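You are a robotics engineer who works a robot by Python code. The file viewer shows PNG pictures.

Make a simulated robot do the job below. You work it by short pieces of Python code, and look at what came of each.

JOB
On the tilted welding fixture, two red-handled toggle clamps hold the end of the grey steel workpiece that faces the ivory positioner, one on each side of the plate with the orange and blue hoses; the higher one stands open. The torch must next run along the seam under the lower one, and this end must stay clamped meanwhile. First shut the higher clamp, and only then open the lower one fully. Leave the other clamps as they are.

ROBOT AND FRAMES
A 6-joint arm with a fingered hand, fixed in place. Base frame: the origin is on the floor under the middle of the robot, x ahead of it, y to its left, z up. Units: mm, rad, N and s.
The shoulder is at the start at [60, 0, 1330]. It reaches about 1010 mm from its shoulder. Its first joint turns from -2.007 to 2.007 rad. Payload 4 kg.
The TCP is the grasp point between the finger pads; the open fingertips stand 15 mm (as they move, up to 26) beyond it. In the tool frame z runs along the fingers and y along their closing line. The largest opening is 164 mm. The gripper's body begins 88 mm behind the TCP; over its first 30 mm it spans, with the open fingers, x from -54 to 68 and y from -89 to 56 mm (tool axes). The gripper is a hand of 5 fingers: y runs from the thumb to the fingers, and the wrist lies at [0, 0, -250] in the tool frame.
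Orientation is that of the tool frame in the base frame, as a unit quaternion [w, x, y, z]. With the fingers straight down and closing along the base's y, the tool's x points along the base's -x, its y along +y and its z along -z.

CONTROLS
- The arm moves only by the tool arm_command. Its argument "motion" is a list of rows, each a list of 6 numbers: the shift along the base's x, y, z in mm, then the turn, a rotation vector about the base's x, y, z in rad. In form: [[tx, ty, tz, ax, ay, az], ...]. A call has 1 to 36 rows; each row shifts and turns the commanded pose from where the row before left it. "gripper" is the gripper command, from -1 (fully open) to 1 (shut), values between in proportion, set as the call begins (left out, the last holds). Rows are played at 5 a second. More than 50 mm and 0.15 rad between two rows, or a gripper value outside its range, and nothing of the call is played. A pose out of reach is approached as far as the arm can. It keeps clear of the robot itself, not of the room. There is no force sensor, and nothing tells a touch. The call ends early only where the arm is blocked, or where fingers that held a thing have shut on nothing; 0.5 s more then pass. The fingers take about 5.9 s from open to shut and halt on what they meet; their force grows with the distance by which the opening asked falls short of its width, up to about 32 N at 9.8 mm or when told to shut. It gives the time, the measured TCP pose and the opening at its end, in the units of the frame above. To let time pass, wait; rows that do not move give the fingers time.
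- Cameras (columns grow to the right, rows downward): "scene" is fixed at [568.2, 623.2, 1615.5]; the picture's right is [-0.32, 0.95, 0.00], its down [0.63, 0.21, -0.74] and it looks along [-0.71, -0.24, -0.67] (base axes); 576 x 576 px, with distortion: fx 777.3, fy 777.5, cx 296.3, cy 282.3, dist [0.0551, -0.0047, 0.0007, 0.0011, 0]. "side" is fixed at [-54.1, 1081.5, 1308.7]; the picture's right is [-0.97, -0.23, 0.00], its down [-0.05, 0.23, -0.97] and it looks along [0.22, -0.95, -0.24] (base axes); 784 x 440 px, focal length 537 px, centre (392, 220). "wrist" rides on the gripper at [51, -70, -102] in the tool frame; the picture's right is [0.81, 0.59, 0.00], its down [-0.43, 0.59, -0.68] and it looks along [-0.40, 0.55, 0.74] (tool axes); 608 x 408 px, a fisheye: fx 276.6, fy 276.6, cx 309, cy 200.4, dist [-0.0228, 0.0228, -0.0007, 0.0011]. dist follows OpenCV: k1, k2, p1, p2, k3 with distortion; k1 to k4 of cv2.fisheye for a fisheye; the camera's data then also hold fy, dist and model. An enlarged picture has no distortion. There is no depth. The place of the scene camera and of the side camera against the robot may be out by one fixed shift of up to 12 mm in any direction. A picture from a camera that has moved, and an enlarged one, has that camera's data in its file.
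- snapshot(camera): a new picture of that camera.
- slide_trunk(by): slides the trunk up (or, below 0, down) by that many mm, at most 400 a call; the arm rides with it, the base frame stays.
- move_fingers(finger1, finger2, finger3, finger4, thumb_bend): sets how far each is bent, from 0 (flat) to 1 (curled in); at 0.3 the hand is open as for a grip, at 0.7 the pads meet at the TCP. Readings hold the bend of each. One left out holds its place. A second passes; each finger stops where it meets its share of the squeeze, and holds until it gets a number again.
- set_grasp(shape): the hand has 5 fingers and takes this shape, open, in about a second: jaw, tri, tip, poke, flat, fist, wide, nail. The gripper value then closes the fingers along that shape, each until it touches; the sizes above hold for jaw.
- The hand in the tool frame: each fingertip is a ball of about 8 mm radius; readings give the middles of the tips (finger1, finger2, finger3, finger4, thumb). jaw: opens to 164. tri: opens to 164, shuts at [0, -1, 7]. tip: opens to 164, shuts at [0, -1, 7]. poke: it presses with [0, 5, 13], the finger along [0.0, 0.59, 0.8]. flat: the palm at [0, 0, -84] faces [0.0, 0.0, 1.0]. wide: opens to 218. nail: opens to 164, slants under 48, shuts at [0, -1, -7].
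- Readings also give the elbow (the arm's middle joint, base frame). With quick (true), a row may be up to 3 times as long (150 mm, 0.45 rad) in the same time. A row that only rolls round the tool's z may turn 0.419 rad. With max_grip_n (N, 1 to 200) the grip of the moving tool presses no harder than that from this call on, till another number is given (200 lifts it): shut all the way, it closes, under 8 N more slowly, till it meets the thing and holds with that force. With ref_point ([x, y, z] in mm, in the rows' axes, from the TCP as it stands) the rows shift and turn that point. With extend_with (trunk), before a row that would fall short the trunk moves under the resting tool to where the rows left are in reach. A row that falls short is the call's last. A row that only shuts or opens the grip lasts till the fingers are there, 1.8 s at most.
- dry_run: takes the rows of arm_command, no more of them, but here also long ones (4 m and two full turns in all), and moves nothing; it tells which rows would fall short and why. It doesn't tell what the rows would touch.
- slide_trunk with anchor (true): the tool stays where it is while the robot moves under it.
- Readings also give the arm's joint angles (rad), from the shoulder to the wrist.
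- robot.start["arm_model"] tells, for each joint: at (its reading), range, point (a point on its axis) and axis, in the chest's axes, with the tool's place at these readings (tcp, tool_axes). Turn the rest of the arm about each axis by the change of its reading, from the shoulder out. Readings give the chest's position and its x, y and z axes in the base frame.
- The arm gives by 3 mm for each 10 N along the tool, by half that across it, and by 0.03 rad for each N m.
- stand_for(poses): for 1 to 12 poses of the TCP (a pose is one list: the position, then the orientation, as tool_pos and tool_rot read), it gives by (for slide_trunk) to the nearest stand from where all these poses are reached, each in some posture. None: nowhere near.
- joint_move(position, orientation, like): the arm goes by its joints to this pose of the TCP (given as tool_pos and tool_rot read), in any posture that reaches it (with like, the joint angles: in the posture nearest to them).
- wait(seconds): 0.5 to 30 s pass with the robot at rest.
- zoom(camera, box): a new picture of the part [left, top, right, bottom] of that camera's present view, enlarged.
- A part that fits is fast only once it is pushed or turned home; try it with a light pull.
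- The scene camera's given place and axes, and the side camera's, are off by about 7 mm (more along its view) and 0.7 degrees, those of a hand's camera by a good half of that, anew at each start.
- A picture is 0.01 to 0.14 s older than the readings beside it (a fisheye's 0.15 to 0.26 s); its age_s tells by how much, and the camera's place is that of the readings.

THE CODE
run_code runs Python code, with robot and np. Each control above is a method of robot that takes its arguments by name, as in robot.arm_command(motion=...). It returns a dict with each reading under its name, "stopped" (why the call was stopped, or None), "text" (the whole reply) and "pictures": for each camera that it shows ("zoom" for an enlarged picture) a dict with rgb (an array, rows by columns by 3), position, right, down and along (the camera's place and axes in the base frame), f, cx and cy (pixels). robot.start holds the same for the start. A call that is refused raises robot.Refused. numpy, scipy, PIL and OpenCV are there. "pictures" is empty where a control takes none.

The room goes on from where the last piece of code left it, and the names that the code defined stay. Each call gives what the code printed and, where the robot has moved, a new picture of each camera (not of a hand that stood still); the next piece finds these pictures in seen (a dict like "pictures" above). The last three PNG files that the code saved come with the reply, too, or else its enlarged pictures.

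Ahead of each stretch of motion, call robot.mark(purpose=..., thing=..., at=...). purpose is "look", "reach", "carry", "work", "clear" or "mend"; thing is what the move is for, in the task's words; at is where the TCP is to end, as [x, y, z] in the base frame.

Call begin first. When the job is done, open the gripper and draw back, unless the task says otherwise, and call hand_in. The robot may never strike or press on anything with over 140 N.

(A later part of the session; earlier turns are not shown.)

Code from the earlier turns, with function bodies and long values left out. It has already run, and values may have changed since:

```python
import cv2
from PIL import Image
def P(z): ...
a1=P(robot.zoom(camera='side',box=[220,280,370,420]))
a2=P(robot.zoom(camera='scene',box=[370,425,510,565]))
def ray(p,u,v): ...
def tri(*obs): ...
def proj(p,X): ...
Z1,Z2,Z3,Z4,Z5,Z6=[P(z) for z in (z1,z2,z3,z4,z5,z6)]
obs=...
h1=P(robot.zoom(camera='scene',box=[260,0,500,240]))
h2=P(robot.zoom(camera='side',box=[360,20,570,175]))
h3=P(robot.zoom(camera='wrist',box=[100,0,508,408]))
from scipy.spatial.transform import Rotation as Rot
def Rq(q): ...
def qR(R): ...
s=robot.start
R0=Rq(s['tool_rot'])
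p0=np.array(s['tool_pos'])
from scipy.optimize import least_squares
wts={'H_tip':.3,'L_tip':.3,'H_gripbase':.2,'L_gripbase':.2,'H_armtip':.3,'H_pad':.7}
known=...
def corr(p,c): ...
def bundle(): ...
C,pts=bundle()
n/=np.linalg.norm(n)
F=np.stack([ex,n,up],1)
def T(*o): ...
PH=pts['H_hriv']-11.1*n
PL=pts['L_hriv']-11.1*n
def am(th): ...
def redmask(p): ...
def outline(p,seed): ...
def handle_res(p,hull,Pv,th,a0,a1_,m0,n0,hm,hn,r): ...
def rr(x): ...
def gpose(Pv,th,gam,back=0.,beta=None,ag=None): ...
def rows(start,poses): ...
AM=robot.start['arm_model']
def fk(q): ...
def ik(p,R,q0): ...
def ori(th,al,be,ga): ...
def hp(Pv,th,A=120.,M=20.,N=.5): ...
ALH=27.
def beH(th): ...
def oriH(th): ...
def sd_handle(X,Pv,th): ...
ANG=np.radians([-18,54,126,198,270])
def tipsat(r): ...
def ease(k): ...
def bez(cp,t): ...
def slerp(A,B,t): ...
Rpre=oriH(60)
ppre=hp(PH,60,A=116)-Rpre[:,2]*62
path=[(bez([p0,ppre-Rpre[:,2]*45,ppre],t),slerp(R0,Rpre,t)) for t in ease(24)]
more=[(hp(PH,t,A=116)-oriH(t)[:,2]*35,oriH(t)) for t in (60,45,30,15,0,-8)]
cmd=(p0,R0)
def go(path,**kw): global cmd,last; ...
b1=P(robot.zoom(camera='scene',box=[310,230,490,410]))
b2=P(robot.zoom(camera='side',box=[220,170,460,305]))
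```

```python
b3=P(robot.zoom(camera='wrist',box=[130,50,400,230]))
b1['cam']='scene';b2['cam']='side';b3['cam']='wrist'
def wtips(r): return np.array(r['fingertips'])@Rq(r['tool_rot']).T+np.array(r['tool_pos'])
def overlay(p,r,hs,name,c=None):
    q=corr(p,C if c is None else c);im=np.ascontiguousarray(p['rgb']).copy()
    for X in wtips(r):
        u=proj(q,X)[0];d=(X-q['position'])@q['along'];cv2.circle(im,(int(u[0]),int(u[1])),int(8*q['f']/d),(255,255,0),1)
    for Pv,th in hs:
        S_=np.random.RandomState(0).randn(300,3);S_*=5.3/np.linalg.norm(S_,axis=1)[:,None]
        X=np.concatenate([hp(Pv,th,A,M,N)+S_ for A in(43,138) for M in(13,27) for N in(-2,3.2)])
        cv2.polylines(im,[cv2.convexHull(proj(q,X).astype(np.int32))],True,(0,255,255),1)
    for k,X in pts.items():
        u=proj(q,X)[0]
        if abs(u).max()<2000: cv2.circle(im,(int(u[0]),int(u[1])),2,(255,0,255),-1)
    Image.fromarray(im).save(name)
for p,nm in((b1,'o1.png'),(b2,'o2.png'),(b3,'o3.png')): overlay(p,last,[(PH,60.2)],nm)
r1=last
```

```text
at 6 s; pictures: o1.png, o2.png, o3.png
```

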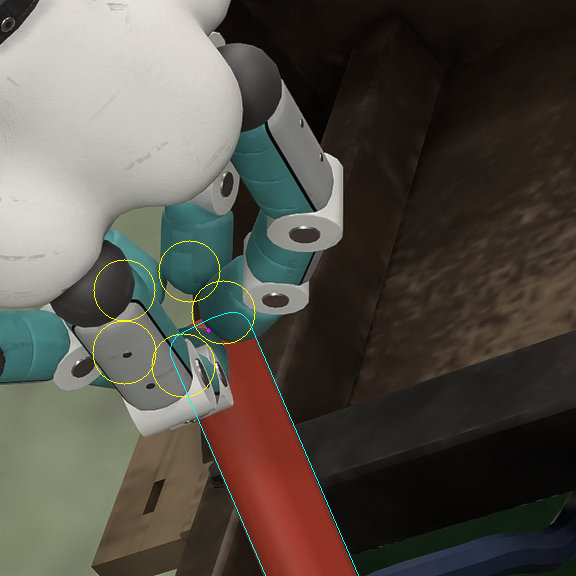

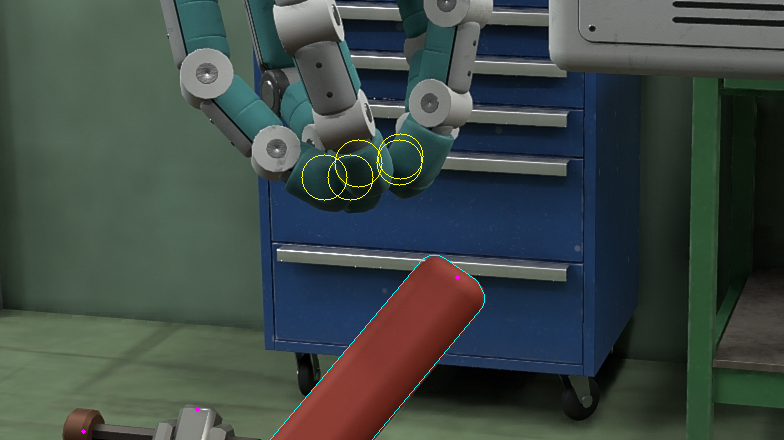

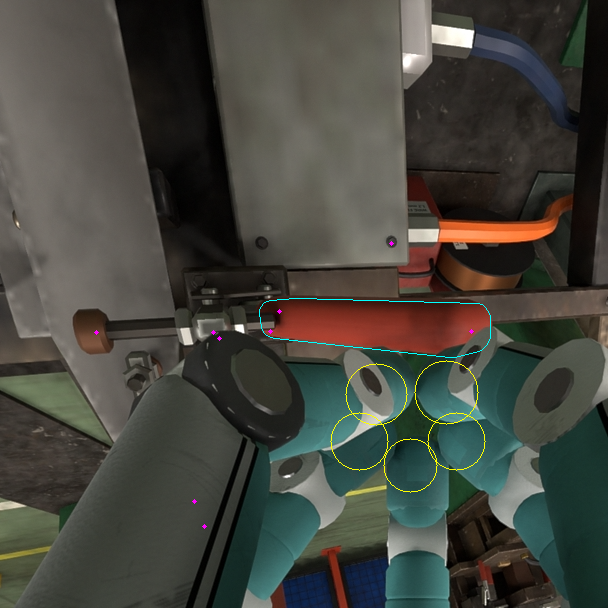

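```python
hub=[(h1,0,3,-1,(201,323),(175,423)),(h1,0,2,1,(433,322),(451,423)),(h1,0,1,1,(511,200),(527,277)),(h1,0,4,-1,(86,204),(55,277)),
(h2,0,2,-1,(247,216),(219,317)),(h2,0,1,1,(474,217),(490,321)),(h2,0,0,1,(587,216),(611,305)),(h2,0,3,-1,(191,214),(168,298)),
(h3,0,4,1,(121,193),(141,113)),(h3,0,0,-1,(501,194),(479,114)),
(b1,1,2,1,(304,234),(276,299)),(b1,1,1,1,None,(226,184)),(b1,1,4,-1,None,(82,366)),
(b2,1,3,-1,(206,73),(276,149)),(b2,1,1,1,(444,2),(429,103)),(b3,1,4,1,(247,391),(371,382)),(b3,1,0,-1,(549,390),None)]
obs['b3']=[(a2,403,88),(Z4,524,562),(Z5,495,53),(b3,391,242)]
obs['H_pad']=[(a1,235,71),(a2,72,285),(Z5,209,238),(b3,91,331)]
RD=[s,r1]
def chain(g,t):
    J=[np.array(g[:2])]
    for L,a in zip(g[2:5],t): J.append(J[-1]+L*np.array([np.sin(a),np.cos(a)]))
    return np.array(J)
keys=list(obs)
def res(x):
    c=x[:21];g=x[21:28];ts=x[28:34].reshape(2,3);dp=x[34:40].reshape(2,3);r=[]
    for j,k in enumerate(keys):
        X=x[40+3*j:43+3*j]
        for p,u,v in obs[k]:
            o,d=ray(corr(p,c),u,v);r+=list(np.cross(X-o,d)/0.4*wts.get(k,1))
    for p,X,u,v in known:
        o,d=ray(corr(p,c),u,v);r+=list(np.cross(X-o,d)/3.0)
    for p,ip,f,sg,*uv in hub:
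        J=chain(g,ts[ip]);er=np.array([np.cos(ANG[f]),np.sin(ANG[f]),0]);et=np.cross([0,0,1],er)
        for k in (0,1):
            if uv[k] is None: continue
            X=Rq(RD[ip]['tool_rot'])@(er*J[k+1,0]+[0,0,J[k+1,1]]+sg*g[5+k]*et)+RD[ip]['tool_pos']+(dp[ip] if p['cam']!='wrist' else 0)
            o,d=ray(corr(p,c),*uv[k]);r+=list(np.cross(X-o,d)/0.6)
    for ip in (0,1):
        ft=np.array(RD[ip]['fingertips']);r+=list((chain(g,ts[ip])[3]-[np.hypot(ft[:,0],ft[:,1]).mean(),ft[:,2].mean()])/.3)
    r+=list((g[:2]-[45,-88])/3)+list(dp.ravel()/1.)
    for i,sp,sr in((0,[3.5,3.5,6],.007),(6,[3.5,3.5,6],.007),(12,[2,2,3.5],.005)):
        r+=list(c[i:i+3]/sp)+list(c[i+3:i+6]/sr)
    return np.array(r+list(c[18:21]/5))
x0=np.r_[C,45,-88,51,34,21,10,9,np.radians([36,18,6,0,-25,-45]),np.zeros(6),np.concatenate([pts[k] for k in keys])]
S=least_squares(res,x0,x_scale='jac');x=S.x
print(S.cost,len(S.fun));print(x[:21]);print(x[21:28],np.degrees(x[28:34]),x[34:40])
pts2={k:x[40+3*j:43+3*j] for j,k in enumerate(keys)}
for k in keys: print(k,pts2[k],F.T@(pts2[k]-pts[k]))
C2=x[:21];FG=x[21:28];FT=x[28:34].reshape(2,3)
```

```text
67.81929299486421 285
[ 1.992  4.487 -4.418  0.002 -0.002  0.007 -0.411 -2.189 -1.109  0.004  0.001  0.001  1.657 -3.1   11.299  0.003 -0.005 -0.001  7.566  6.411 -0.24 ]
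[ 46.363 -88.407  50.887  33.878  21.192   9.028   7.87 ] [ 32.971  20.059  10.958   0.278 -31.629 -43.689] [ 0.262 -0.643  0.732 -1.556  0.76  -1.149]
H_armriv [ 194.62   630.007 1056.818] [ 2.104 -0.36   0.396]
H_hriv [ 168.698  642.018 1043.44 ] [ 2.043 -0.374  0.338]
H_pad [ 234.22   589.375 1086.938] [ 2.146 -0.302  0.533]
H_tip [ 115.165  547.244 1136.31 ] [ 1.407 -0.161  0.364]
H_gripbase [ 166.864  603.575 1067.355] [ 1.947 -0.284  0.424]
H_armtip [ 194.85   583.779 1095.889] [ 1.947 -0.287  0.441]
L_armriv [194.394 456.646 905.863] [ 1.643 -0.298  1.205]
L_hriv [168.793 468.035 892.35 ] [ 1.619 -0.266  1.168]
L_tip [ 25.476 445.786 900.763] [ 1.274 -0.019  0.959]
L_gripbase [130.768 447.199 900.826] [ 1.474 -0.206  1.124]
b1 [ 80.397 522.225 867.462] [1.763 0.347 1.86 ]
b2 [162.733 522.282 867.231] [ 1.754 -0.008  1.582]
b3 [ 80.622 643.632 972.71 ] [ 1.983 -0.121  1.008]
T_armriv [ 223.267  716.992 1099.915] [ 2.402 -0.391  0.301]
T_hriv [ 222.858  748.232 1103.521] [ 2.546 -0.399  0.158]
at 6 s; pictures: none, as the robot has not moved
```

```python
C=C2;pts=pts2
n=pts['H_hriv']+pts['H_armriv']-pts['L_hriv']-pts['L_armriv'];n/=np.linalg.norm(n)
ex=np.array([1.,0,0]);ex-=n*(ex@n);ex/=np.linalg.norm(ex);up=np.cross(ex,n);F=np.stack([ex,n,up],1)
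PH=pts['H_hriv']-11.1*n;PL=pts['L_hriv']-11.1*n
S=least_squares(rr,[1.05,0,38,143,21,0,13,9,5],loss='soft_l1',f_scale=.5);print(np.degrees(S.x[:2]),S.x[2:])
FTIP=np.array(last['fingertips'])
def contactH(th,A=125.):
    R=oriH(th);a,m=am(np.radians(th))
    def f(p):
        X=FTIP[:2]@R.T+p;return np.r_[sd_handle(X,PH,th)-8,(X.mean(0)-PH)@a-A]
    return least_squares(f,hp(PH,th,A=116)-R[:,2]*35).x,R
for th in (60,30,0):
    p,R=contactH(th);a,m=am(np.radians(th));print(th,p,sd_handle(FTIP@R.T+p,PH,th)-8);print((FTIP@R.T+p-PH)@np.stack([a,n,m],1))
cmd=(np.array(last['tool_pos']),Rq(last['tool_rot']))
pc,Rc=contactH(60);tang=contactH(58)[0]-pc;tang/=np.linalg.norm(tang)
app=[(bez([cmd[0],pc-tang*12,pc],t),slerp(cmd[1],Rc,t)) for t in (.15,.4,.7,1.)]
for p,R in app: print(p,sd_handle(FTIP@R.T+p,PH,60)-8)
arc=[contactH(t) for t in (56.5,52.5,48,43.5,39,34.5,30,25.5,21,17,13,9.5,6.5,4,1.5,-.5,-2)]
print(robot.dry_run(motion=rows(cmd,app+arc))['text'])
```

```text
[59.967  0.039] [ 37.315 143.683  20.131   0.466  12.405   8.014   5.82 ]
60 [ 149.389  560.626 1140.795] [ 0.     0.     9.769 12.135 10.445]
[[125.928  -0.394  40.3  ]
 [124.072  15.124  32.892]
 [111.809  23.374  38.189]
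 [103.683  14.218  49.925]
 [112.059  -0.042  50.745]]
30 [  89.521  579.044 1119.27 ] [0.    0.    8.215 8.788 8.526]
[[125.95   -0.148  40.3  ]
 [124.05   15.243  32.643]
 [110.67   22.629  36.242]
 [101.702  12.896  46.846]
 [110.835  -0.774  48.826]]
0 [  52.388  614.196 1078.321] [-0.     0.     6.644  5.183  6.464]
[[125.952   0.095  40.3  ]
 [124.048  15.358  32.392]
 [109.846  21.813  34.164]
 [100.232  11.453  43.538]
 [109.922  -1.581  46.764]]
[ 151.53   546.853 1167.772] [19.186 18.066 25.77  30.221 27.178]
[ 154.609  553.227 1154.871] [12.259 10.621 20.145 24.817 22.689]
[ 154.224  558.32  1144.852] [ 6.475  4.533 14.224 18.431 16.911]
[ 149.389  560.626 1140.795] [ 0.     0.     9.769 12.135 10.445]
every row is in reach
fingertips at the last pose, as now bent (base frame): [[41.0, 610.0, 1063.0], [42.0, 627.0, 1066.0], [57.0, 630.0, 1072.0], [67.0, 616.0, 1073.0], [57.0, 604.0, 1065.0]]
at 6 s; pictures: scene, wrist, side
```

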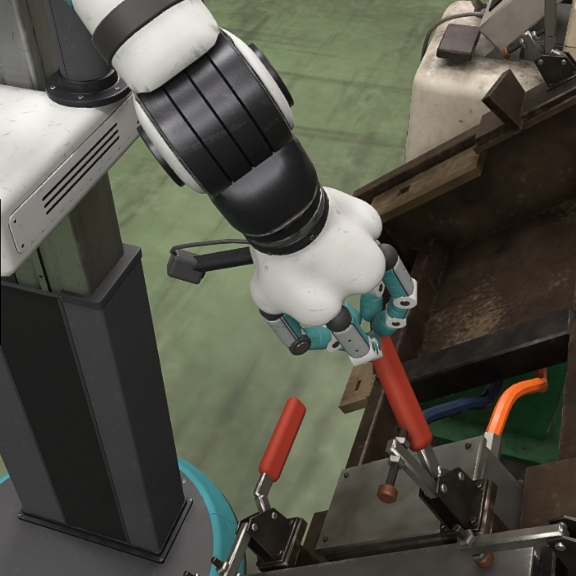

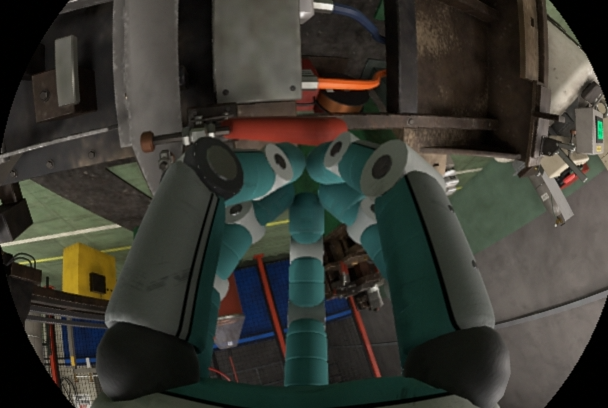

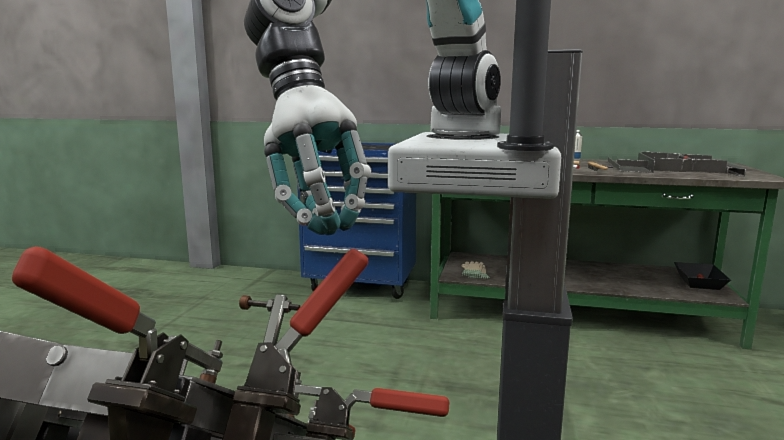

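```python
def beH(th): return 10+25*np.clip(th,0,60)/60
def pushH(th):
    p,R=contactH(th);return p-1.5*n*np.clip((60-th)/30,0,1),R
arc=[pushH(t) for t in (56.5,52.5,48,43.5,39,34.5,30,25.5,21,17,13,9.5,6.5,4,1.5,-.5,-2)]
robot.mark(purpose='work',thing='red handle of the higher toggle clamp (push it shut)',at=[float(v) for v in arc[-1][0]])
go(app+arc)
def look(boxscene,boxside,hs):
    global c1,c2
    c1=P(robot.zoom(camera='scene',box=boxscene));c1['cam']='scene'
    c2=P(robot.zoom(camera='side',box=boxside));c2['cam']='side'
    overlay(c1,last,hs,'o1.png');overlay(c2,last,hs,'o2.png')
look([356,340,576,576],[200,290,460,436],[(PH,0)])
print((wtips(last)-PH)@F)
```

```text
t: 10.4
tool_pos: [50.5, 611.6, 1078.3]
tool_rot: [0.107, -0.144, 0.978, 0.106]
width: 13.3
shape: jaw
bend: [0.67, 0.71, 0.67, 0.67, 0.67]
fingertips: [[13.2, -6.4, 5.7], [6.6, 6.9, 2.8], [-9.1, 11.1, 7.0], [-14.3, -5.5, 7.2], [-0.1, -14.7, 6.4]]
joint angles: [-1.669, 0.667, 0.0, 1.717, -0.386, 0.564, 0.112]
elbow: [36.0, 244.5, 1585.9]
joints allow a turn about the tool's z of: [2.793, -3.142]
trunk travel left (down, up): [-858.0, 132.0]
chest position: [-1.6, -0.2, 1329.9]
chest axes: [[1.0, -0.0001, 0.0007], [0.0001, 1.0, -0.0003], [-0.0007, 0.0003, 1.0]]
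stopped None
err base [-1.967 -4.895  5.526] fixture [-1.967 -0.068  7.382] rot [-0.    -0.005 -0.001]
[[-127.577   -1.48    44.201]
 [-125.973   13.079   40.419]
 [-111.813   20.2     34.89 ]
 [-101.856    8.299   42.756]
 [-112.481   -3.92    47.726]]
at 10 s; pictures: scene, wrist, side, o1.png, o2.png
```

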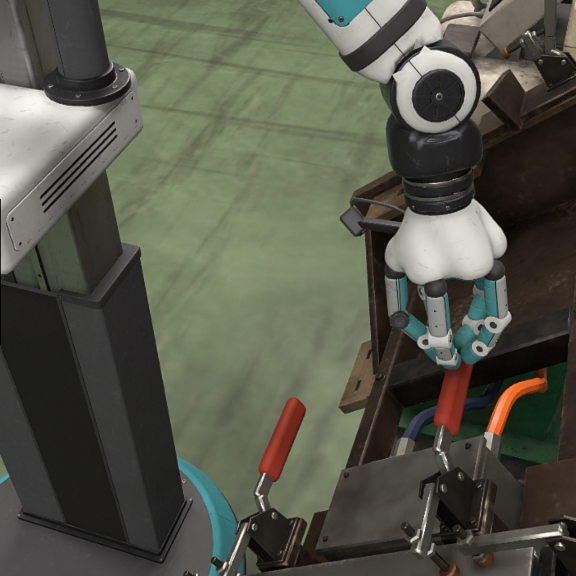

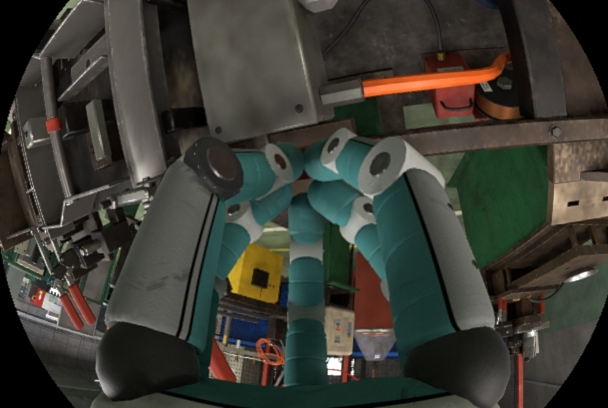

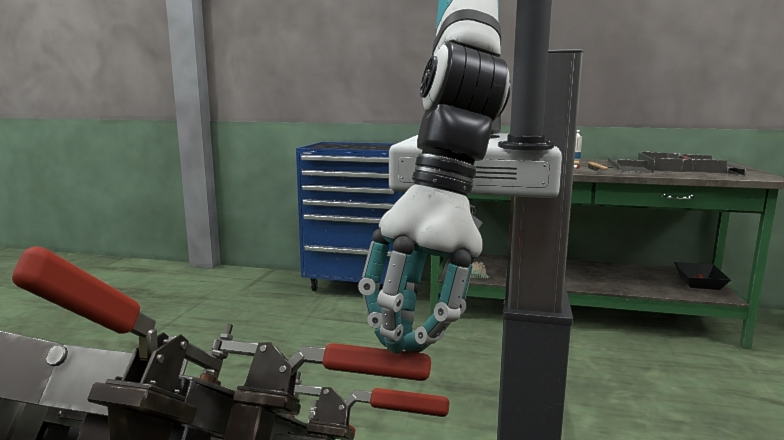

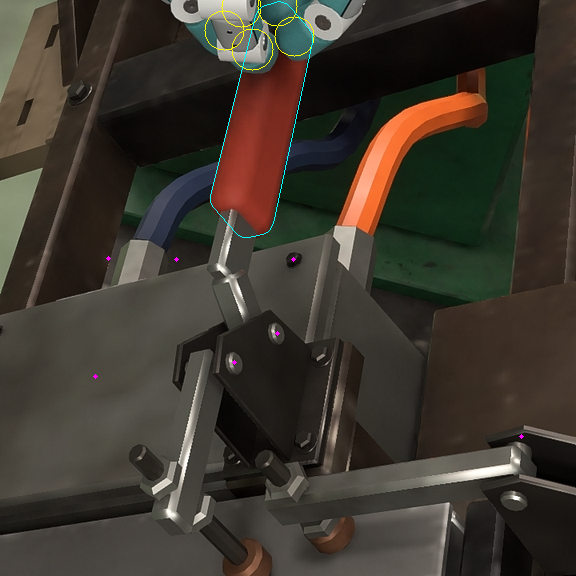

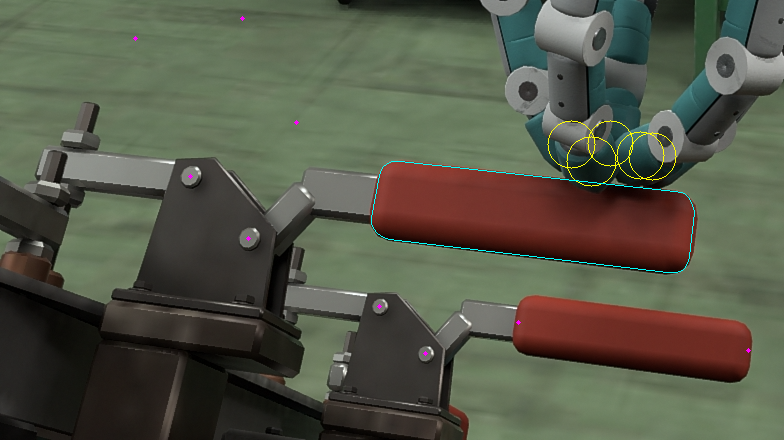

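```python
HS=S.x[2:]
def angle(p,seed,Pv,th0):
    h=outline(p,seed);s_=least_squares(lambda t:handle_res(p,h,Pv,t[0],*HS),[np.radians(th0)],loss='soft_l1',f_scale=.5)
    return np.degrees(s_.x[0]),np.std(s_.fun)
print('H',angle(c2,(500,215),PH,0),'L',angle(c2,(630,340),PL,0))
def finger(f,b):
    t=FT[0]+(FT[1]-FT[0])*(b-.3)/.37;J=chain(FG,t);J[3]+=(J[3]-J[2])/21*2
    Q=np.concatenate([np.linspace(J[i],J[i+1],8) for i in range(3)])
    er=np.array([np.cos(ANG[f]),np.sin(ANG[f]),0]);et=np.cross([0,0,1],er)
    X=Q[:,:1]*er+Q[:,1:]*np.array([0,0,1.]);return np.concatenate([X+2*et,X-2*et])
def seg(X,a,b,r):
    a=np.array(a,float);b=np.array(b,float);t=np.clip((X-a)@(b-a)/((b-a)@(b-a)),0,1);return np.linalg.norm(X-a-t[:,None]*(b-a),axis=1)-r
def box(X,lo,hi):
    lo=np.array(lo);hi=np.array(hi);q=np.abs(X-(lo+hi)/2)-(hi-lo)/2;return np.linalg.norm(np.maximum(q,0),axis=1)+np.minimum(q.max(1),0)
def sd_env(X,opened):
    Y=(X-PL)@F
    d=[box(Y,[-15,-25,-60],[38,25,-25]),box(Y,[-10,-11,-30],[33,11,25]),box(Y,[-98,25,-120],[4,207,-55])]
    if opened: d+=[seg(Y,[26,0,18],[26,0,74],8),seg(Y,[3,0,67],[68,0,67],4),seg(Y,[17,0,67],[35,0,67],8),seg(Y,[62,0,67],[68,0,67],8)]
    return np.min(d,0)
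def poseL(th,al,be,A,depth,dy=0):
    R=ori(th,al,be,18);return hp(PL,th,A=A)-R[:,2]*depth+dy*ori(th,al,be,0)[:,1],R
for al,be,A,depth in((48,10,122,4),(48,15,122,4),(48,15,122,0),(48,15,122,8),(48,20,122,2)):
    p,R=poseL(0,al,be,A,depth);a,m=am(0);print(al,be,A,depth)
    for f in range(5):
        for b in np.arange(.45,.75,.002):
            X=finger(f,b)@R.T+p;d=sd_handle(X,PL,0)
            if d.min()<8:break
        i=d.argmin();print('  f',f+1,round(b,3),'pt',i%24,((X[i]-PL)@np.stack([a,n,m],1)).round(1),'tip',((X[[23,47]].mean(0)-PL)@np.stack([a,n,m],1)).round(1))
    print('  clear shut',[round(sd_env(np.concatenate([finger(f,b) for f in range(5)])@R.T+p,0).min()-8,1) for b in(.45,.5,.55,.6)],end='')
    p,R=poseL(62,al,be,A,depth)
    print('  clear open',[round(sd_env(np.concatenate([finger(f,b) for f in range(5)])@R.T+p,1).min()-8,1) for b in(.45,.5,.55,.6)])
for b in(.45,.48,.5,.55,.6): print(b,chain(FG,FT[0]+(FT[1]-FT[0])*(b-.3)/.37)[3])
```

```text
H (np.float64(0.1630704629294264), np.float64(0.5383323989422025)) L (np.float64(0.032657540214446716), np.float64(0.5395626712871741))
48 10 122 4
  f 1 0.59 pt 23 [148.7  -8.8   8.9] tip [148.7 -10.2  10.4]
  f 2 0.632 pt 23 [128.8   6.8   0.6] tip [126.9   7.4   0.3]
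  f 3 0.552 pt 23 [89.7  9.7  1.4] tip [90.8 10.6  0.1]
  f 4 0.566 pt 22 [ 91.4 -14.1  32.6] tip [ 93.3 -17.   30.9]
  f 5 0.648 pt 22 [129.1 -14.8  30. ] tip [126.2 -15.3  27.6]
  clear shut [np.float64(36.4), np.float64(38.8), np.float64(43.7), np.float64(50.6)]  clear open [np.float64(5.3), np.float64(10.0), np.float64(15.4), np.float64(20.6)]
48 15 122 4
  f 1 0.594 pt 23 [146.6 -10.2   7.7] tip [146.6 -11.6   9.1]
  f 2 0.632 pt 23 [128.1   6.4   0.2] tip [126.2   7.2   0.1]
  f 3 0.55 pt 23 [89.  12.   3.2] tip [90.1 12.9  1.8]
  f 4 0.558 pt 22 [ 89.9 -12.7  35.2] tip [ 91.5 -15.7  33.4]
  f 5 0.648 pt 22 [128.7 -15.2  29.6] tip [125.6 -15.6  27.4]
  clear shut [np.float64(34.9), np.float64(37.5), np.float64(42.8), np.float64(50.0)]  clear open [np.float64(6.4), np.float64(11.5), np.float64(17.6), np.float64(23.5)]
48 15 122 0
  f 1 0.604 pt 22 [146.2 -10.7   7.2] tip [143.7 -13.6   7.3]
  f 2 0.644 pt 23 [126.5   2.7  -0. ] tip [124.7   3.5  -0.2]
  f 3 0.554 pt 23 [88.6  8.8  0.9] tip [89.8  9.6 -0.5]
  f 4 0.568 pt 21 [ 90.1 -13.1  34.4] tip [ 92.2 -17.8  29.9]
  f 5 0.662 pt 21 [128.5 -15.3  29. ] tip [124.  -15.8  23.7]
  clear shut [np.float64(32.7), np.float64(35.4), np.float64(40.9), np.float64(48.2)]  clear open [np.float64(6.0), np.float64(11.1), np.float64(16.8), np.float64(22.2)]
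48 15 122 8
  f 1 0.586 pt 23 [149.1  -8.    9.7] tip [149.1  -9.3  11.2]
  f 2 0.626 pt 23 [129.4   9.6   1.6] tip [127.5  10.4   1.5]
  f 3 0.554 pt 23 [90.7 14.5  6.1] tip [91.8 15.4  4.7]
  f 4 0.55 pt 23 [ 90.  -12.2  35.8] tip [ 91.1 -13.5  36.8]
  f 5 0.636 pt 23 [128.9 -15.   30.2] tip [127.1 -15.   30.9]
  clear shut [np.float64(37.2), np.float64(39.8), np.float64(45.0), np.float64(52.1)]  clear open [np.float64(6.8), np.float64(12.3), np.float64(18.4), np.float64(24.8)]
48 20 122 2
  f 1 0.602 pt 22 [145.7 -11.    7. ] tip [143.  -13.8   7.1]
  f 2 0.638 pt 23 [126.4   4.2  -0.2] tip [124.6   5.1  -0.2]
  f 3 0.55 pt 23 [88.2 12.7  3.8] tip [89.3 13.5  2.4]
  f 4 0.556 pt 23 [ 89.2 -13.9  33.2] tip [ 90.3 -15.3  34.1]
  f 5 0.658 pt 23 [122.2 -15.2  26.1] tip [124.  -15.3  25.2]
  clear shut [np.float64(32.1), np.float64(35.1), np.float64(40.9), np.float64(48.5)]  clear open [np.float64(7.1), np.float64(12.7), np.float64(18.8), np.float64(25.2)]
0.45 [58.886 14.159]
0.48 [52.585 14.393]
0.5 [48.392 14.322]
0.55 [37.999 13.362]
0.6 [27.832 11.303]
at 10 s; pictures: none, as the robot has not moved
```

```python
def gL(th): return poseL(th,48,12,122,1.5)
pg,Rg=gL(0)
pa,Ra=cmd
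cps=[pa,pa+up*75-Ra[:,2]*25,pg-Rg[:,2]*230+up*25,pg-Rg[:,2]*110,pg]
tt=np.linspace(0,1,400);cur=np.array([bez(cps,t) for t in tt]);sl=np.r_[0,np.cumsum(np.linalg.norm(np.diff(cur,axis=0),axis=1))];print('length',sl[-1])
K=20;us=.25*np.arange(1,K+1)/K+.75*ease(K)
def sm(t): t=np.clip(t,0,1);return t*t*(3-2*t)
tr=[(bez(cps,np.interp(u*sl[-1],sl,tt)),slerp(Ra,Rg,sm((i+1-2)/14))) for i,u in enumerate(us)]
for i,(p,R) in enumerate(tr):
    out=[]
    for lag in(0,.5):
        b=max(.48,.67-.4/5.9*((i+1)*.2+lag));X=np.concatenate([finger(f,b) for f in range(5)])@R.T+p
        out.append([sd_handle(X,PH,0).min()-8,sd_handle(X,PL,0).min()-8,sd_env(X,0).min()-8])
    body=np.array([[0,0,z] for z in np.linspace(-100,-280,10)])@R.T+p
    print(i,p.round(),np.min(out,0).round(1),'body',(sd_handle(body,PH,0).min()-60).round())
M=np.array(rows(cmd,tr));print(np.linalg.norm(M[:,:3],axis=1).max(),np.linalg.norm(M[:,3:],axis=1).max())
pe,Re=gL(62)
print(robot.dry_run(motion=rows(cmd,tr+[gL(t) for t in(10,20,30,40,50,62,67,62)]+[(pe-Re[:,2]*60,Re),(pe-Re[:,2]*160,Re)]))['text'])
for th in(0,20,40,62):
    p,R=gL(th);body=np.array([[0,0,z] for z in np.linspace(-100,-280,10)])@R.T+p
    print(th,(sd_handle(body,PH,0).min()-60).round(),(box((body-PH)@F,[-40,-25,-40],[100,25,42]).min()-60).round())
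```

```text
length 351.8423238609348
0 [  52.  613. 1078.] [ -2.7 202.   87.5] body 53.0
1 [  51.  607. 1086.] [  2.  201.1  95.5] body 62.0
2 [  50.  598. 1095.] [  9.9 200.  105.8] body 74.0
3 [  47.  585. 1104.] [ 21.1 198.5 117.5] body 87.0
4 [  43.  570. 1113.] [ 33.8 196.  129.7] body 100.0
5 [  38.  551. 1118.] [ 47.2 191.4 141.1] body 113.0
6 [  32.  530. 1117.] [ 59.1 183.  149.7] body 122.0
7 [  27.  510. 1108.] [ 67.8 169.8 153.7] body 125.0
8 [  24.  493. 1092.] [ 74.9 152.6 151.8] body 122.0
9 [  22.  480. 1072.] [ 81.8 133.6 143.9] body 115.0
10 [  23.  471. 1050.] [ 84.7 113.5 132.4] body 106.0
11 [  25.  465. 1027.] [ 86.2  92.3 119.1] body 98.0
12 [  28.  460. 1005.] [ 88.7  72.5 103.9] body 91.0
13 [ 31. 456. 983.] [93.3 55.2 89. ] body 86.0
14 [ 34. 454. 964.] [97.1 40.  75.2] body 85.0
15 [ 37. 452. 946.] [101.5  28.   63.1] body 84.0
16 [ 41. 450. 930.] [107.5  16.9  53. ] body 84.0
17 [ 43. 449. 918.] [113.8  10.1  45. ] body 84.0
18 [ 45. 448. 908.] [119.2   8.8  39.1] body 84.0
19 [ 46. 447. 902.] [122.9   8.8  35.7] body 84.0
24.101056917655725 0.07043563230890196
every row is in reach
fingertips at the last pose, as now bent (base frame): [[196.0, 406.0, 1111.0], [197.0, 421.0, 1110.0], [205.0, 431.0, 1099.0], [216.0, 417.0, 1096.0], [209.0, 404.0, 1103.0]]
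0 84.0 107.0
20 116.0 107.0
40 135.0 114.0
62 149.0 117.0
at 10 s; pictures: scene, wrist, side
```

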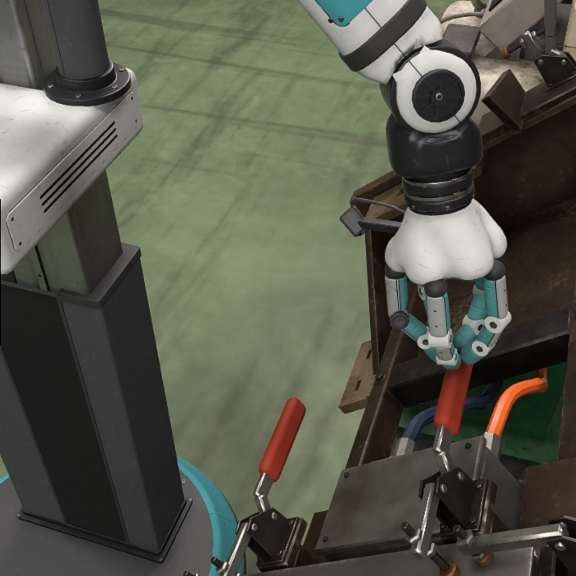

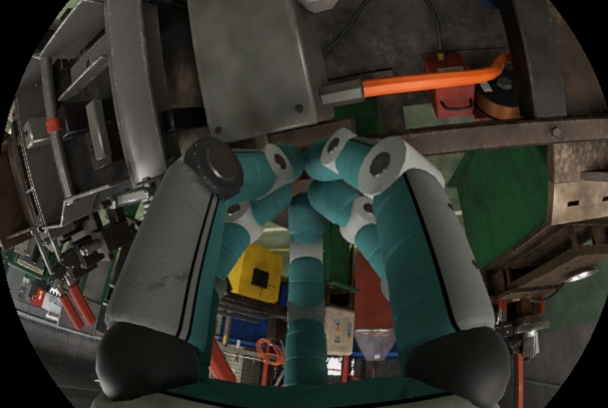

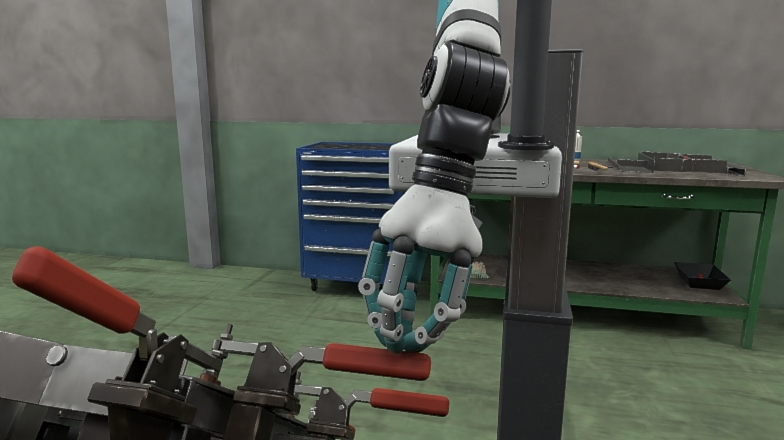

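```python
ppl=pg-Rg[:,2]*42
cps=[pa,pa+up*60-Ra[:,2]*15,ppl-Rg[:,2]*120,ppl]
cur=np.array([bez(cps,t) for t in tt]);sl=np.r_[0,np.cumsum(np.linalg.norm(np.diff(cur,axis=0),axis=1))]
w=np.array([9,15,20,24,26,27,27,27,26,24,20,15,10,5.]);us=np.cumsum(w)/w.sum()
tr=[(bez(cps,np.interp(u*sl[-1],sl,tt)),slerp(Ra,Rg,sm(i/13))) for i,u in enumerate(us)]
cl=[]
for i,(p,R) in enumerate(tr):
    b=max(.48,.67-.4/5.9*((i+1)*.2+.3));X=np.concatenate([finger(f,b) for f in range(5)])@R.T+p
    cl.append(min(sd_handle(X,PH,0).min(),sd_handle(X,PL,0).min(),sd_env(X,0).min())-8)
print(sl[-1],np.round(cl));assert min(cl[2:])>15
robot.mark(purpose='reach',thing='red handle of the lower toggle clamp',at=[float(v) for v in ppl])
go(tr,gripper=-0.07)
look([176,300,452,576],[200,290,500,440],[(PH,0),(PL,0)])
c3=P(robot.zoom(camera='wrist',box=[150,50,460,300]));c3['cam']='wrist';overlay(c3,last,[(PL,0)],'o3.png')
```

```text
260.3975164622238 [-2.  5. 15. 27. 38. 52. 64. 76. 73. 56. 42. 34. 28. 25.]
t: 13.6
tool_pos: [37.3, 451.6, 940.7]
tool_rot: [0.115, 0.149, 0.981, -0.044]
width: 86.7
shape: jaw
bend: [0.49, 0.49, 0.49, 0.49, 0.49]
fingertips: [[48.4, -16.4, 6.1], [30.0, 42.2, 7.0], [-30.0, 41.1, 6.8], [-48.9, -15.9, 6.4], [-0.6, -52.9, 6.1]]
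joint angles: [-1.726, 0.831, 0.0, 1.897, -0.346, 0.593, 0.759]
elbow: [17.2, 280.3, 1539.9]
joints allow a turn about the tool's z of: [2.269, -3.665]
trunk travel left (down, up): [-858.0, 132.0]
chest position: [-1.1, 4.9, 1330.2]
chest axes: [[1.0, 0.0, 0.0006], [0.0, 1.0, -0.0031], [-0.0006, 0.0031, 1.0]]
stopped None
err base [-0.455 -0.519 -2.044] fixture [-0.455 -1.733 -1.202] rot [-0.002 -0.005  0.   ]
at 14 s; pictures: scene, wrist, side, o1.png, o2.png, o3.png
```

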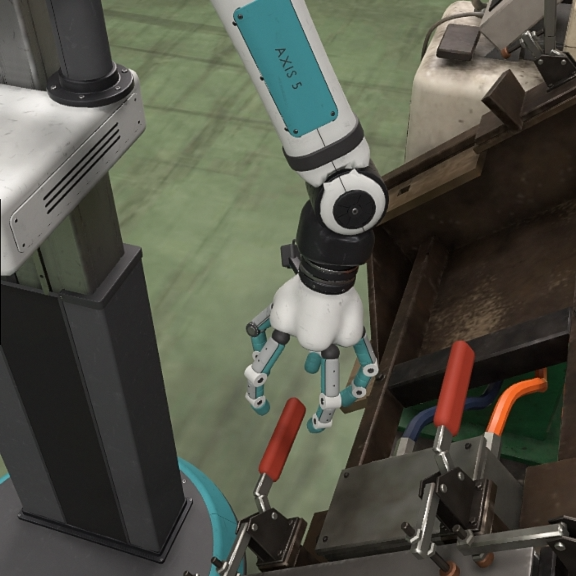

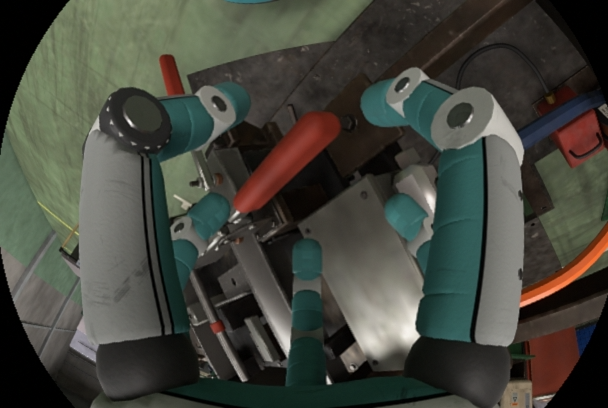

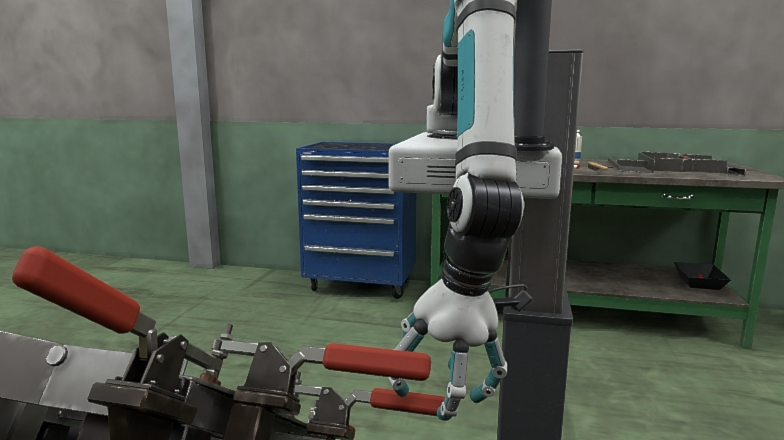

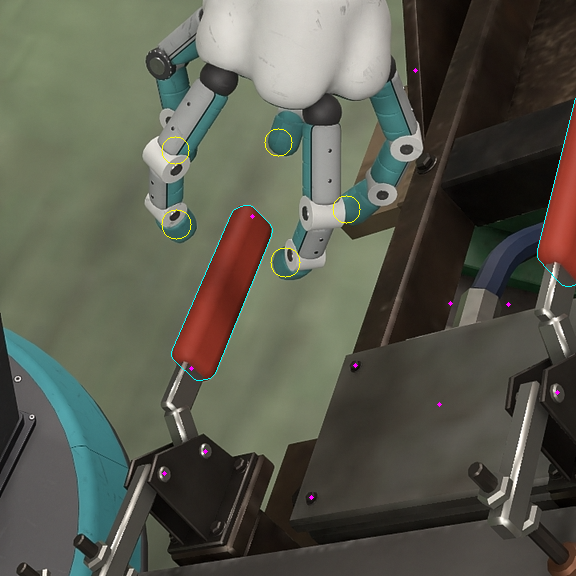

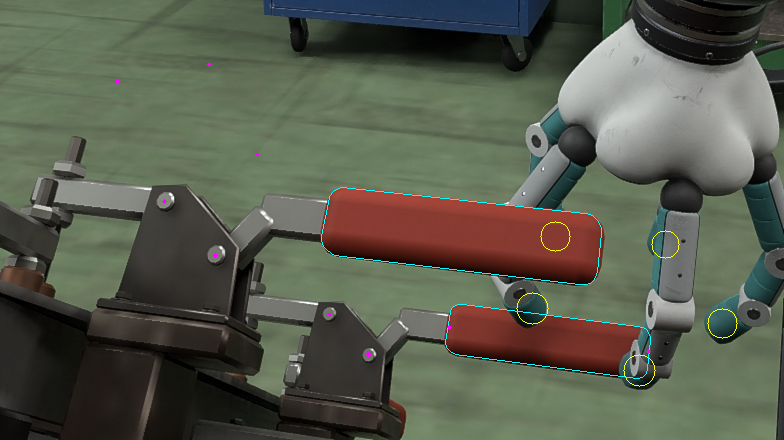

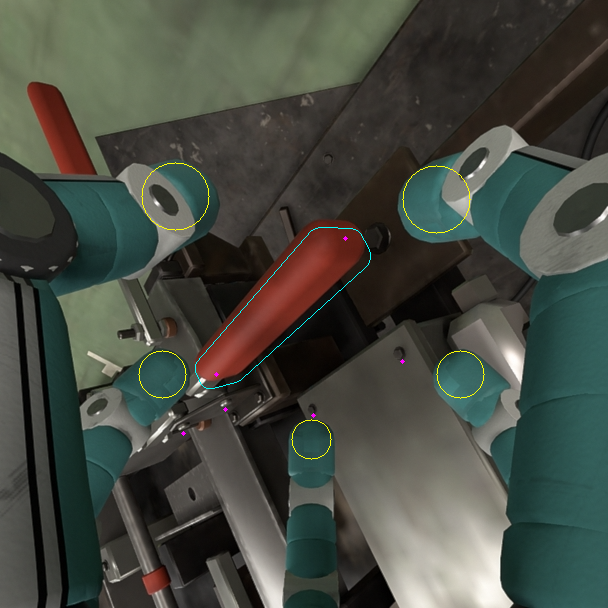

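```python
print('H',angle(c2,(450,230),PH,0))
hb=[(c1,3,-1,(176,169),(175,216)),(c1,2,1,(305,213),(290,255)),(c1,1,1,(406,149),(382,195)),(c1,4,-1,(159,65),None),(c2,2,-1,None,(519,293)),(c2,1,1,(653,309),(634,360)),(c2,3,-1,(537,141),None),(c3,4,1,None,(164,200)),(c3,0,-1,None,(476,163)),(c3,3,1,None,(97,407))]
Rm=Rq(last['tool_rot']);pm=np.array(last['tool_pos']);ft=np.array(last['fingertips'])
def f(x):
    J=chain(FG,x[3:6]);r=list((J[3]-[np.hypot(ft[:,0],ft[:,1]).mean(),ft[:,2].mean()])/.3)
    for p,fi,sg,*uv in hb:
        er=np.array([np.cos(ANG[fi]),np.sin(ANG[fi]),0]);et=np.cross([0,0,1],er)
        for k in(0,1):
            if uv[k] is None: continue
            X=Rm@(er*J[k+1,0]+[0,0,J[k+1,1]]+sg*FG[5+k]*et)+pm+(x[:3] if p is not c3 else 0)
            o,d=ray(corr(p,C),*uv[k]);r+=list(np.cross(X-o,d))
    return np.array(r)
S2=least_squares(f,[0,0,0,.3,-.2,-.4]);print('hand offset',S2.x[:3],np.degrees(S2.x[3:]),np.std(S2.fun))
h=outline(c3,(290,290))
S3=least_squares(lambda d:np.r_[handle_res(c3,h,PL-d,0,*HS),d/4],np.zeros(3));print('from wrist',S3.x)
```

```text
H (np.float64(0.19876601031338537), np.float64(0.5096951816110777))
hand offset [0.107 2.496 2.258] [ 28.877 -13.613 -33.106] 1.2864421782207598
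from wrist [-1.115  1.691  4.416]
at 14 s; pictures: none, as the robot has not moved
```

```python
OFF=np.array([-.3,2.1,3.0])
cmd=(pm+OFF,Rm)
def gL(th): return poseL(th,48,12,122,-2.5)
pg,Rg=gL(0)
robot.mark(purpose='reach',thing='red handle of the lower toggle clamp',at=[float(v) for v in pg-OFF])
st=cmd
go([(st[0]+(pg-st[0])*t,slerp(st[1],Rg,t)) for t in(.2,.55,.85,1.)])
go([(pg,Rg)],gripper=1)
look([216,330,396,510],[290,320,500,440],[(PL,0)])
c3=P(robot.zoom(camera='wrist',box=[190,80,420,280]));c3['cam']='wrist';overlay(c3,last,[(PL,0)],'o3.png')
print((wtips(last)+OFF-PL)@F)
```

```text
t: 14.7
tool_pos: [46.2, 443.9, 895.8]
tool_rot: [0.114, 0.148, 0.981, -0.045]
width: 86.7
shape: jaw
bend: [0.49, 0.49, 0.49, 0.49, 0.49]
fingertips: [[48.4, -16.4, 6.1], [30.0, 42.2, 7.0], [-30.0, 41.1, 6.8], [-48.9, -15.9, 6.4], [-0.6, -52.9, 6.1]]
joint angles: [-1.709, 0.932, 0.0, 1.876, -0.398, 0.517, 0.803]
elbow: [20.0, 305.3, 1510.8]
joints allow a turn about the tool's z of: [2.094, -3.665]
trunk travel left (down, up): [-858.0, 132.0]
chest position: [-1.1, 4.9, 1330.2]
chest axes: [[1.0, 0.0, 0.0006], [0.0, 1.0, -0.0031], [-0.0006, 0.0031, 1.0]]
stopped None
err base [-1.11  -2.741 -2.282] fixture [-1.108 -3.566  0.077] rot [-0.004 -0.003  0.002]
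t: 18.6
tool_pos: [47.3, 435.9, 887.8]
tool_rot: [0.112, 0.151, 0.981, -0.046]
width: 22.6
shape: jaw
bend: [0.72, 0.7, 0.68, 0.7, 0.67]
fingertips: [[10.1, -8.1, -1.9], [5.8, 11.6, 3.8], [-2.7, 20.8, -1.0], [-8.2, -4.3, 5.4], [-0.6, -5.0, -0.5]]
joint angles: [-1.707, 0.944, 0.0, 1.887, -0.4, 0.497, 0.812]
elbow: [16.0, 306.9, 1505.2]
joints allow a turn about the tool's z of: [2.094, -3.665]
trunk travel left (down, up): [-858.0, 132.0]
chest position: [-0.7, 2.5, 1329.3]
chest axes: [[1.0, 0.0, 0.0007], [0.0, 1.0, -0.0023], [-0.0007, 0.0023, 1.0]]
stopped None
err base [ -0.01  -10.741 -10.282] fixture [ -0.005 -14.852  -0.71 ] rot [-0.004  0.001 -0.004]
[[-134.046  -16.108   21.495]
 [-122.839   -7.143    6.228]
 [-113.11     2.091    6.319]
 [-114.371  -19.995   20.873]
 [-122.864  -15.688   22.414]]
at 19 s; pictures: scene, wrist, side, o1.png, o2.png, o3.png
```

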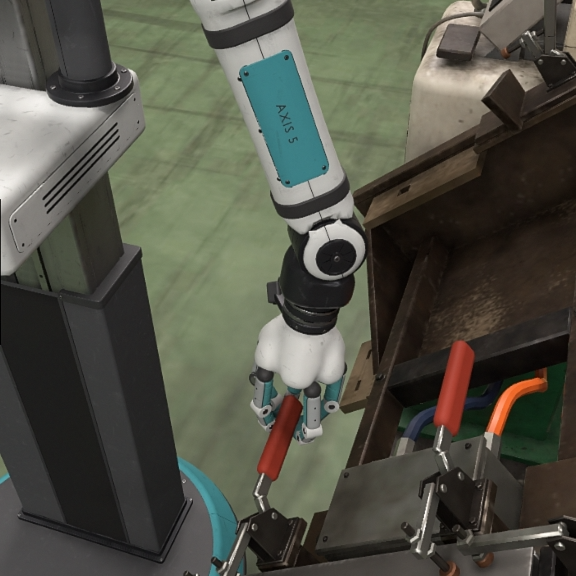

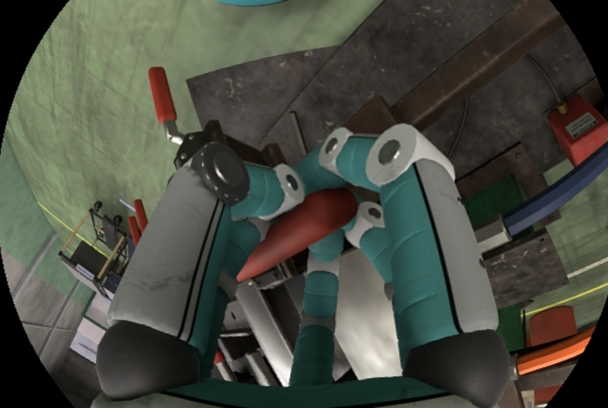

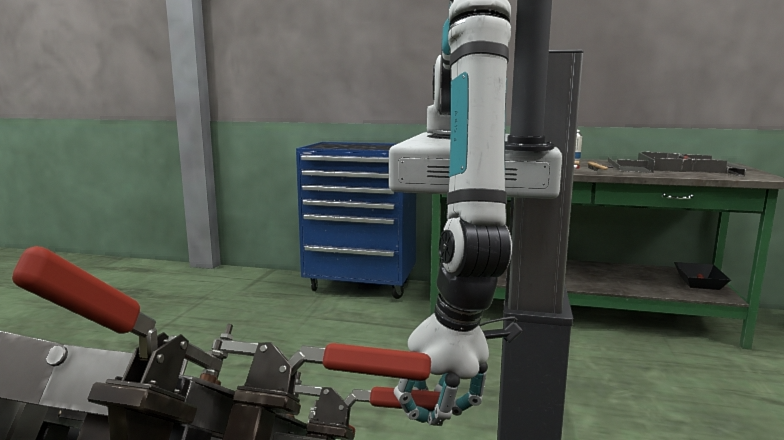

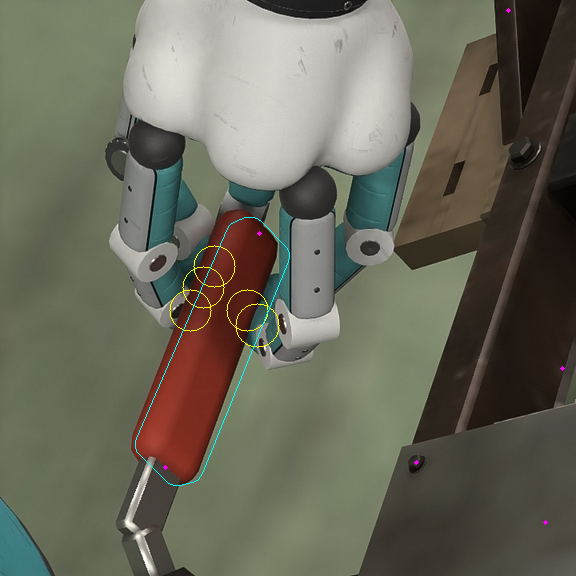

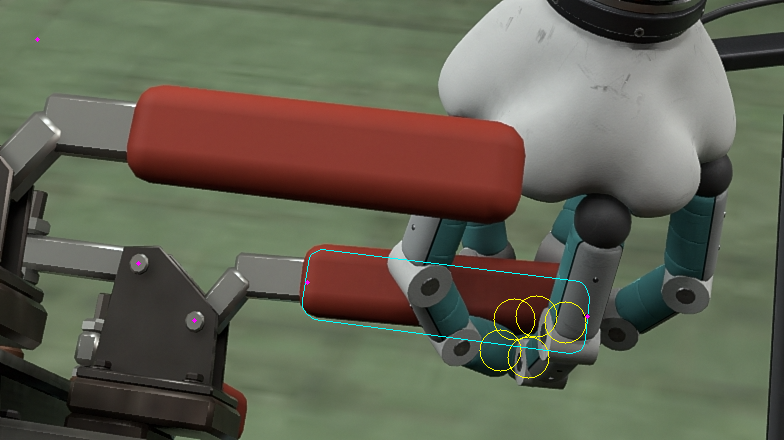

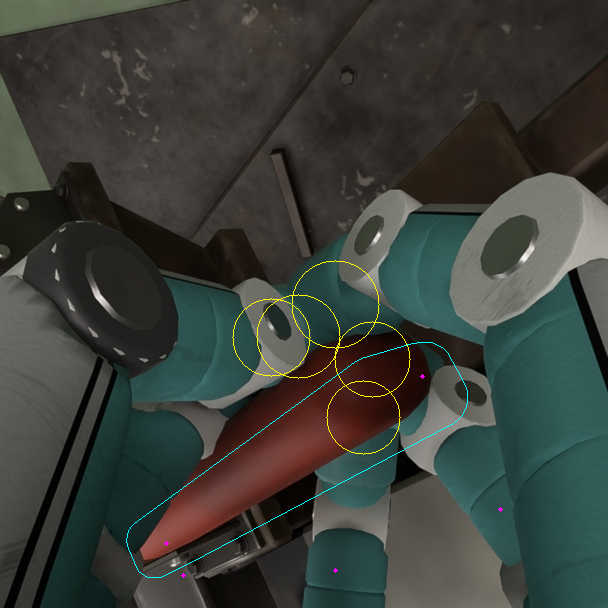

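```python
ths=(1.5,4,7,10.5,14.5,19,23.5,28,32.5,37,41.5,46,50,53.5,56.5,58.5,60)
def pullL(th):
    p,R=gL(th);return p-n*7*np.clip(th/7,0,1),R
arc=[pullL(t) for t in ths]
robot.mark(purpose='work',thing='red handle of the lower toggle clamp (pull it fully open)',at=[float(v) for v in arc[-1][0]-OFF])
go(arc)
look([170,376,370,576],[200,290,440,440],[(PL,60),(PH,0)])
c3=P(robot.zoom(camera='wrist',box=[130,60,420,320]));c3['cam']='wrist';overlay(c3,last,[(PL,60)],'o3.png')
a,m=am(np.radians(60));print('err a,n,m',(np.array(last['tool_pos'])+OFF-cmd[0])@np.stack([a,n,m],1));print((wtips(last)+OFF-PL)@np.stack([a,n,m],1))
```

```text
t: 22.4
tool_pos: [118.3, 371.6, 956.4]
tool_rot: [-0.262, -0.2, 0.942, -0.061]
width: 20.4
shape: jaw
bend: [0.72, 0.71, 0.7, 0.7, 0.67]
fingertips: [[10.5, -3.8, -2.3], [4.1, 8.7, 2.2], [-2.4, 17.9, -2.6], [-9.2, -1.8, 5.8], [0.0, -2.7, -1.2]]
joint angles: [-1.178, 0.829, 0.0, 1.972, 0.497, 0.824, -1.243]
elbow: [168.0, 265.5, 1538.3]
joints allow a turn about the tool's z of: [4.189, -1.745]
trunk travel left (down, up): [-858.0, 132.0]
chest position: [-1.9, 3.9, 1330.8]
chest axes: [[1.0, 0.0006, 0.001], [-0.0006, 1.0, -0.0028], [-0.001, 0.0028, 1.0]]
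stopped None
err base [-5.651 -6.733 -9.533] fixture [ -5.648 -11.338  -2.775] rot [-0.014  0.003 -0.016]
err a,n,m [ 1.338 -7.785 -6.097]
[[134.218 -16.186  12.4  ]
 [123.387 -11.444   3.589]
 [115.375  -2.197   3.092]
 [113.72  -22.278  13.037]
 [123.924 -17.07   14.831]]
at 22 s; pictures: scene, wrist, side, o1.png, o2.png, o3.png
```

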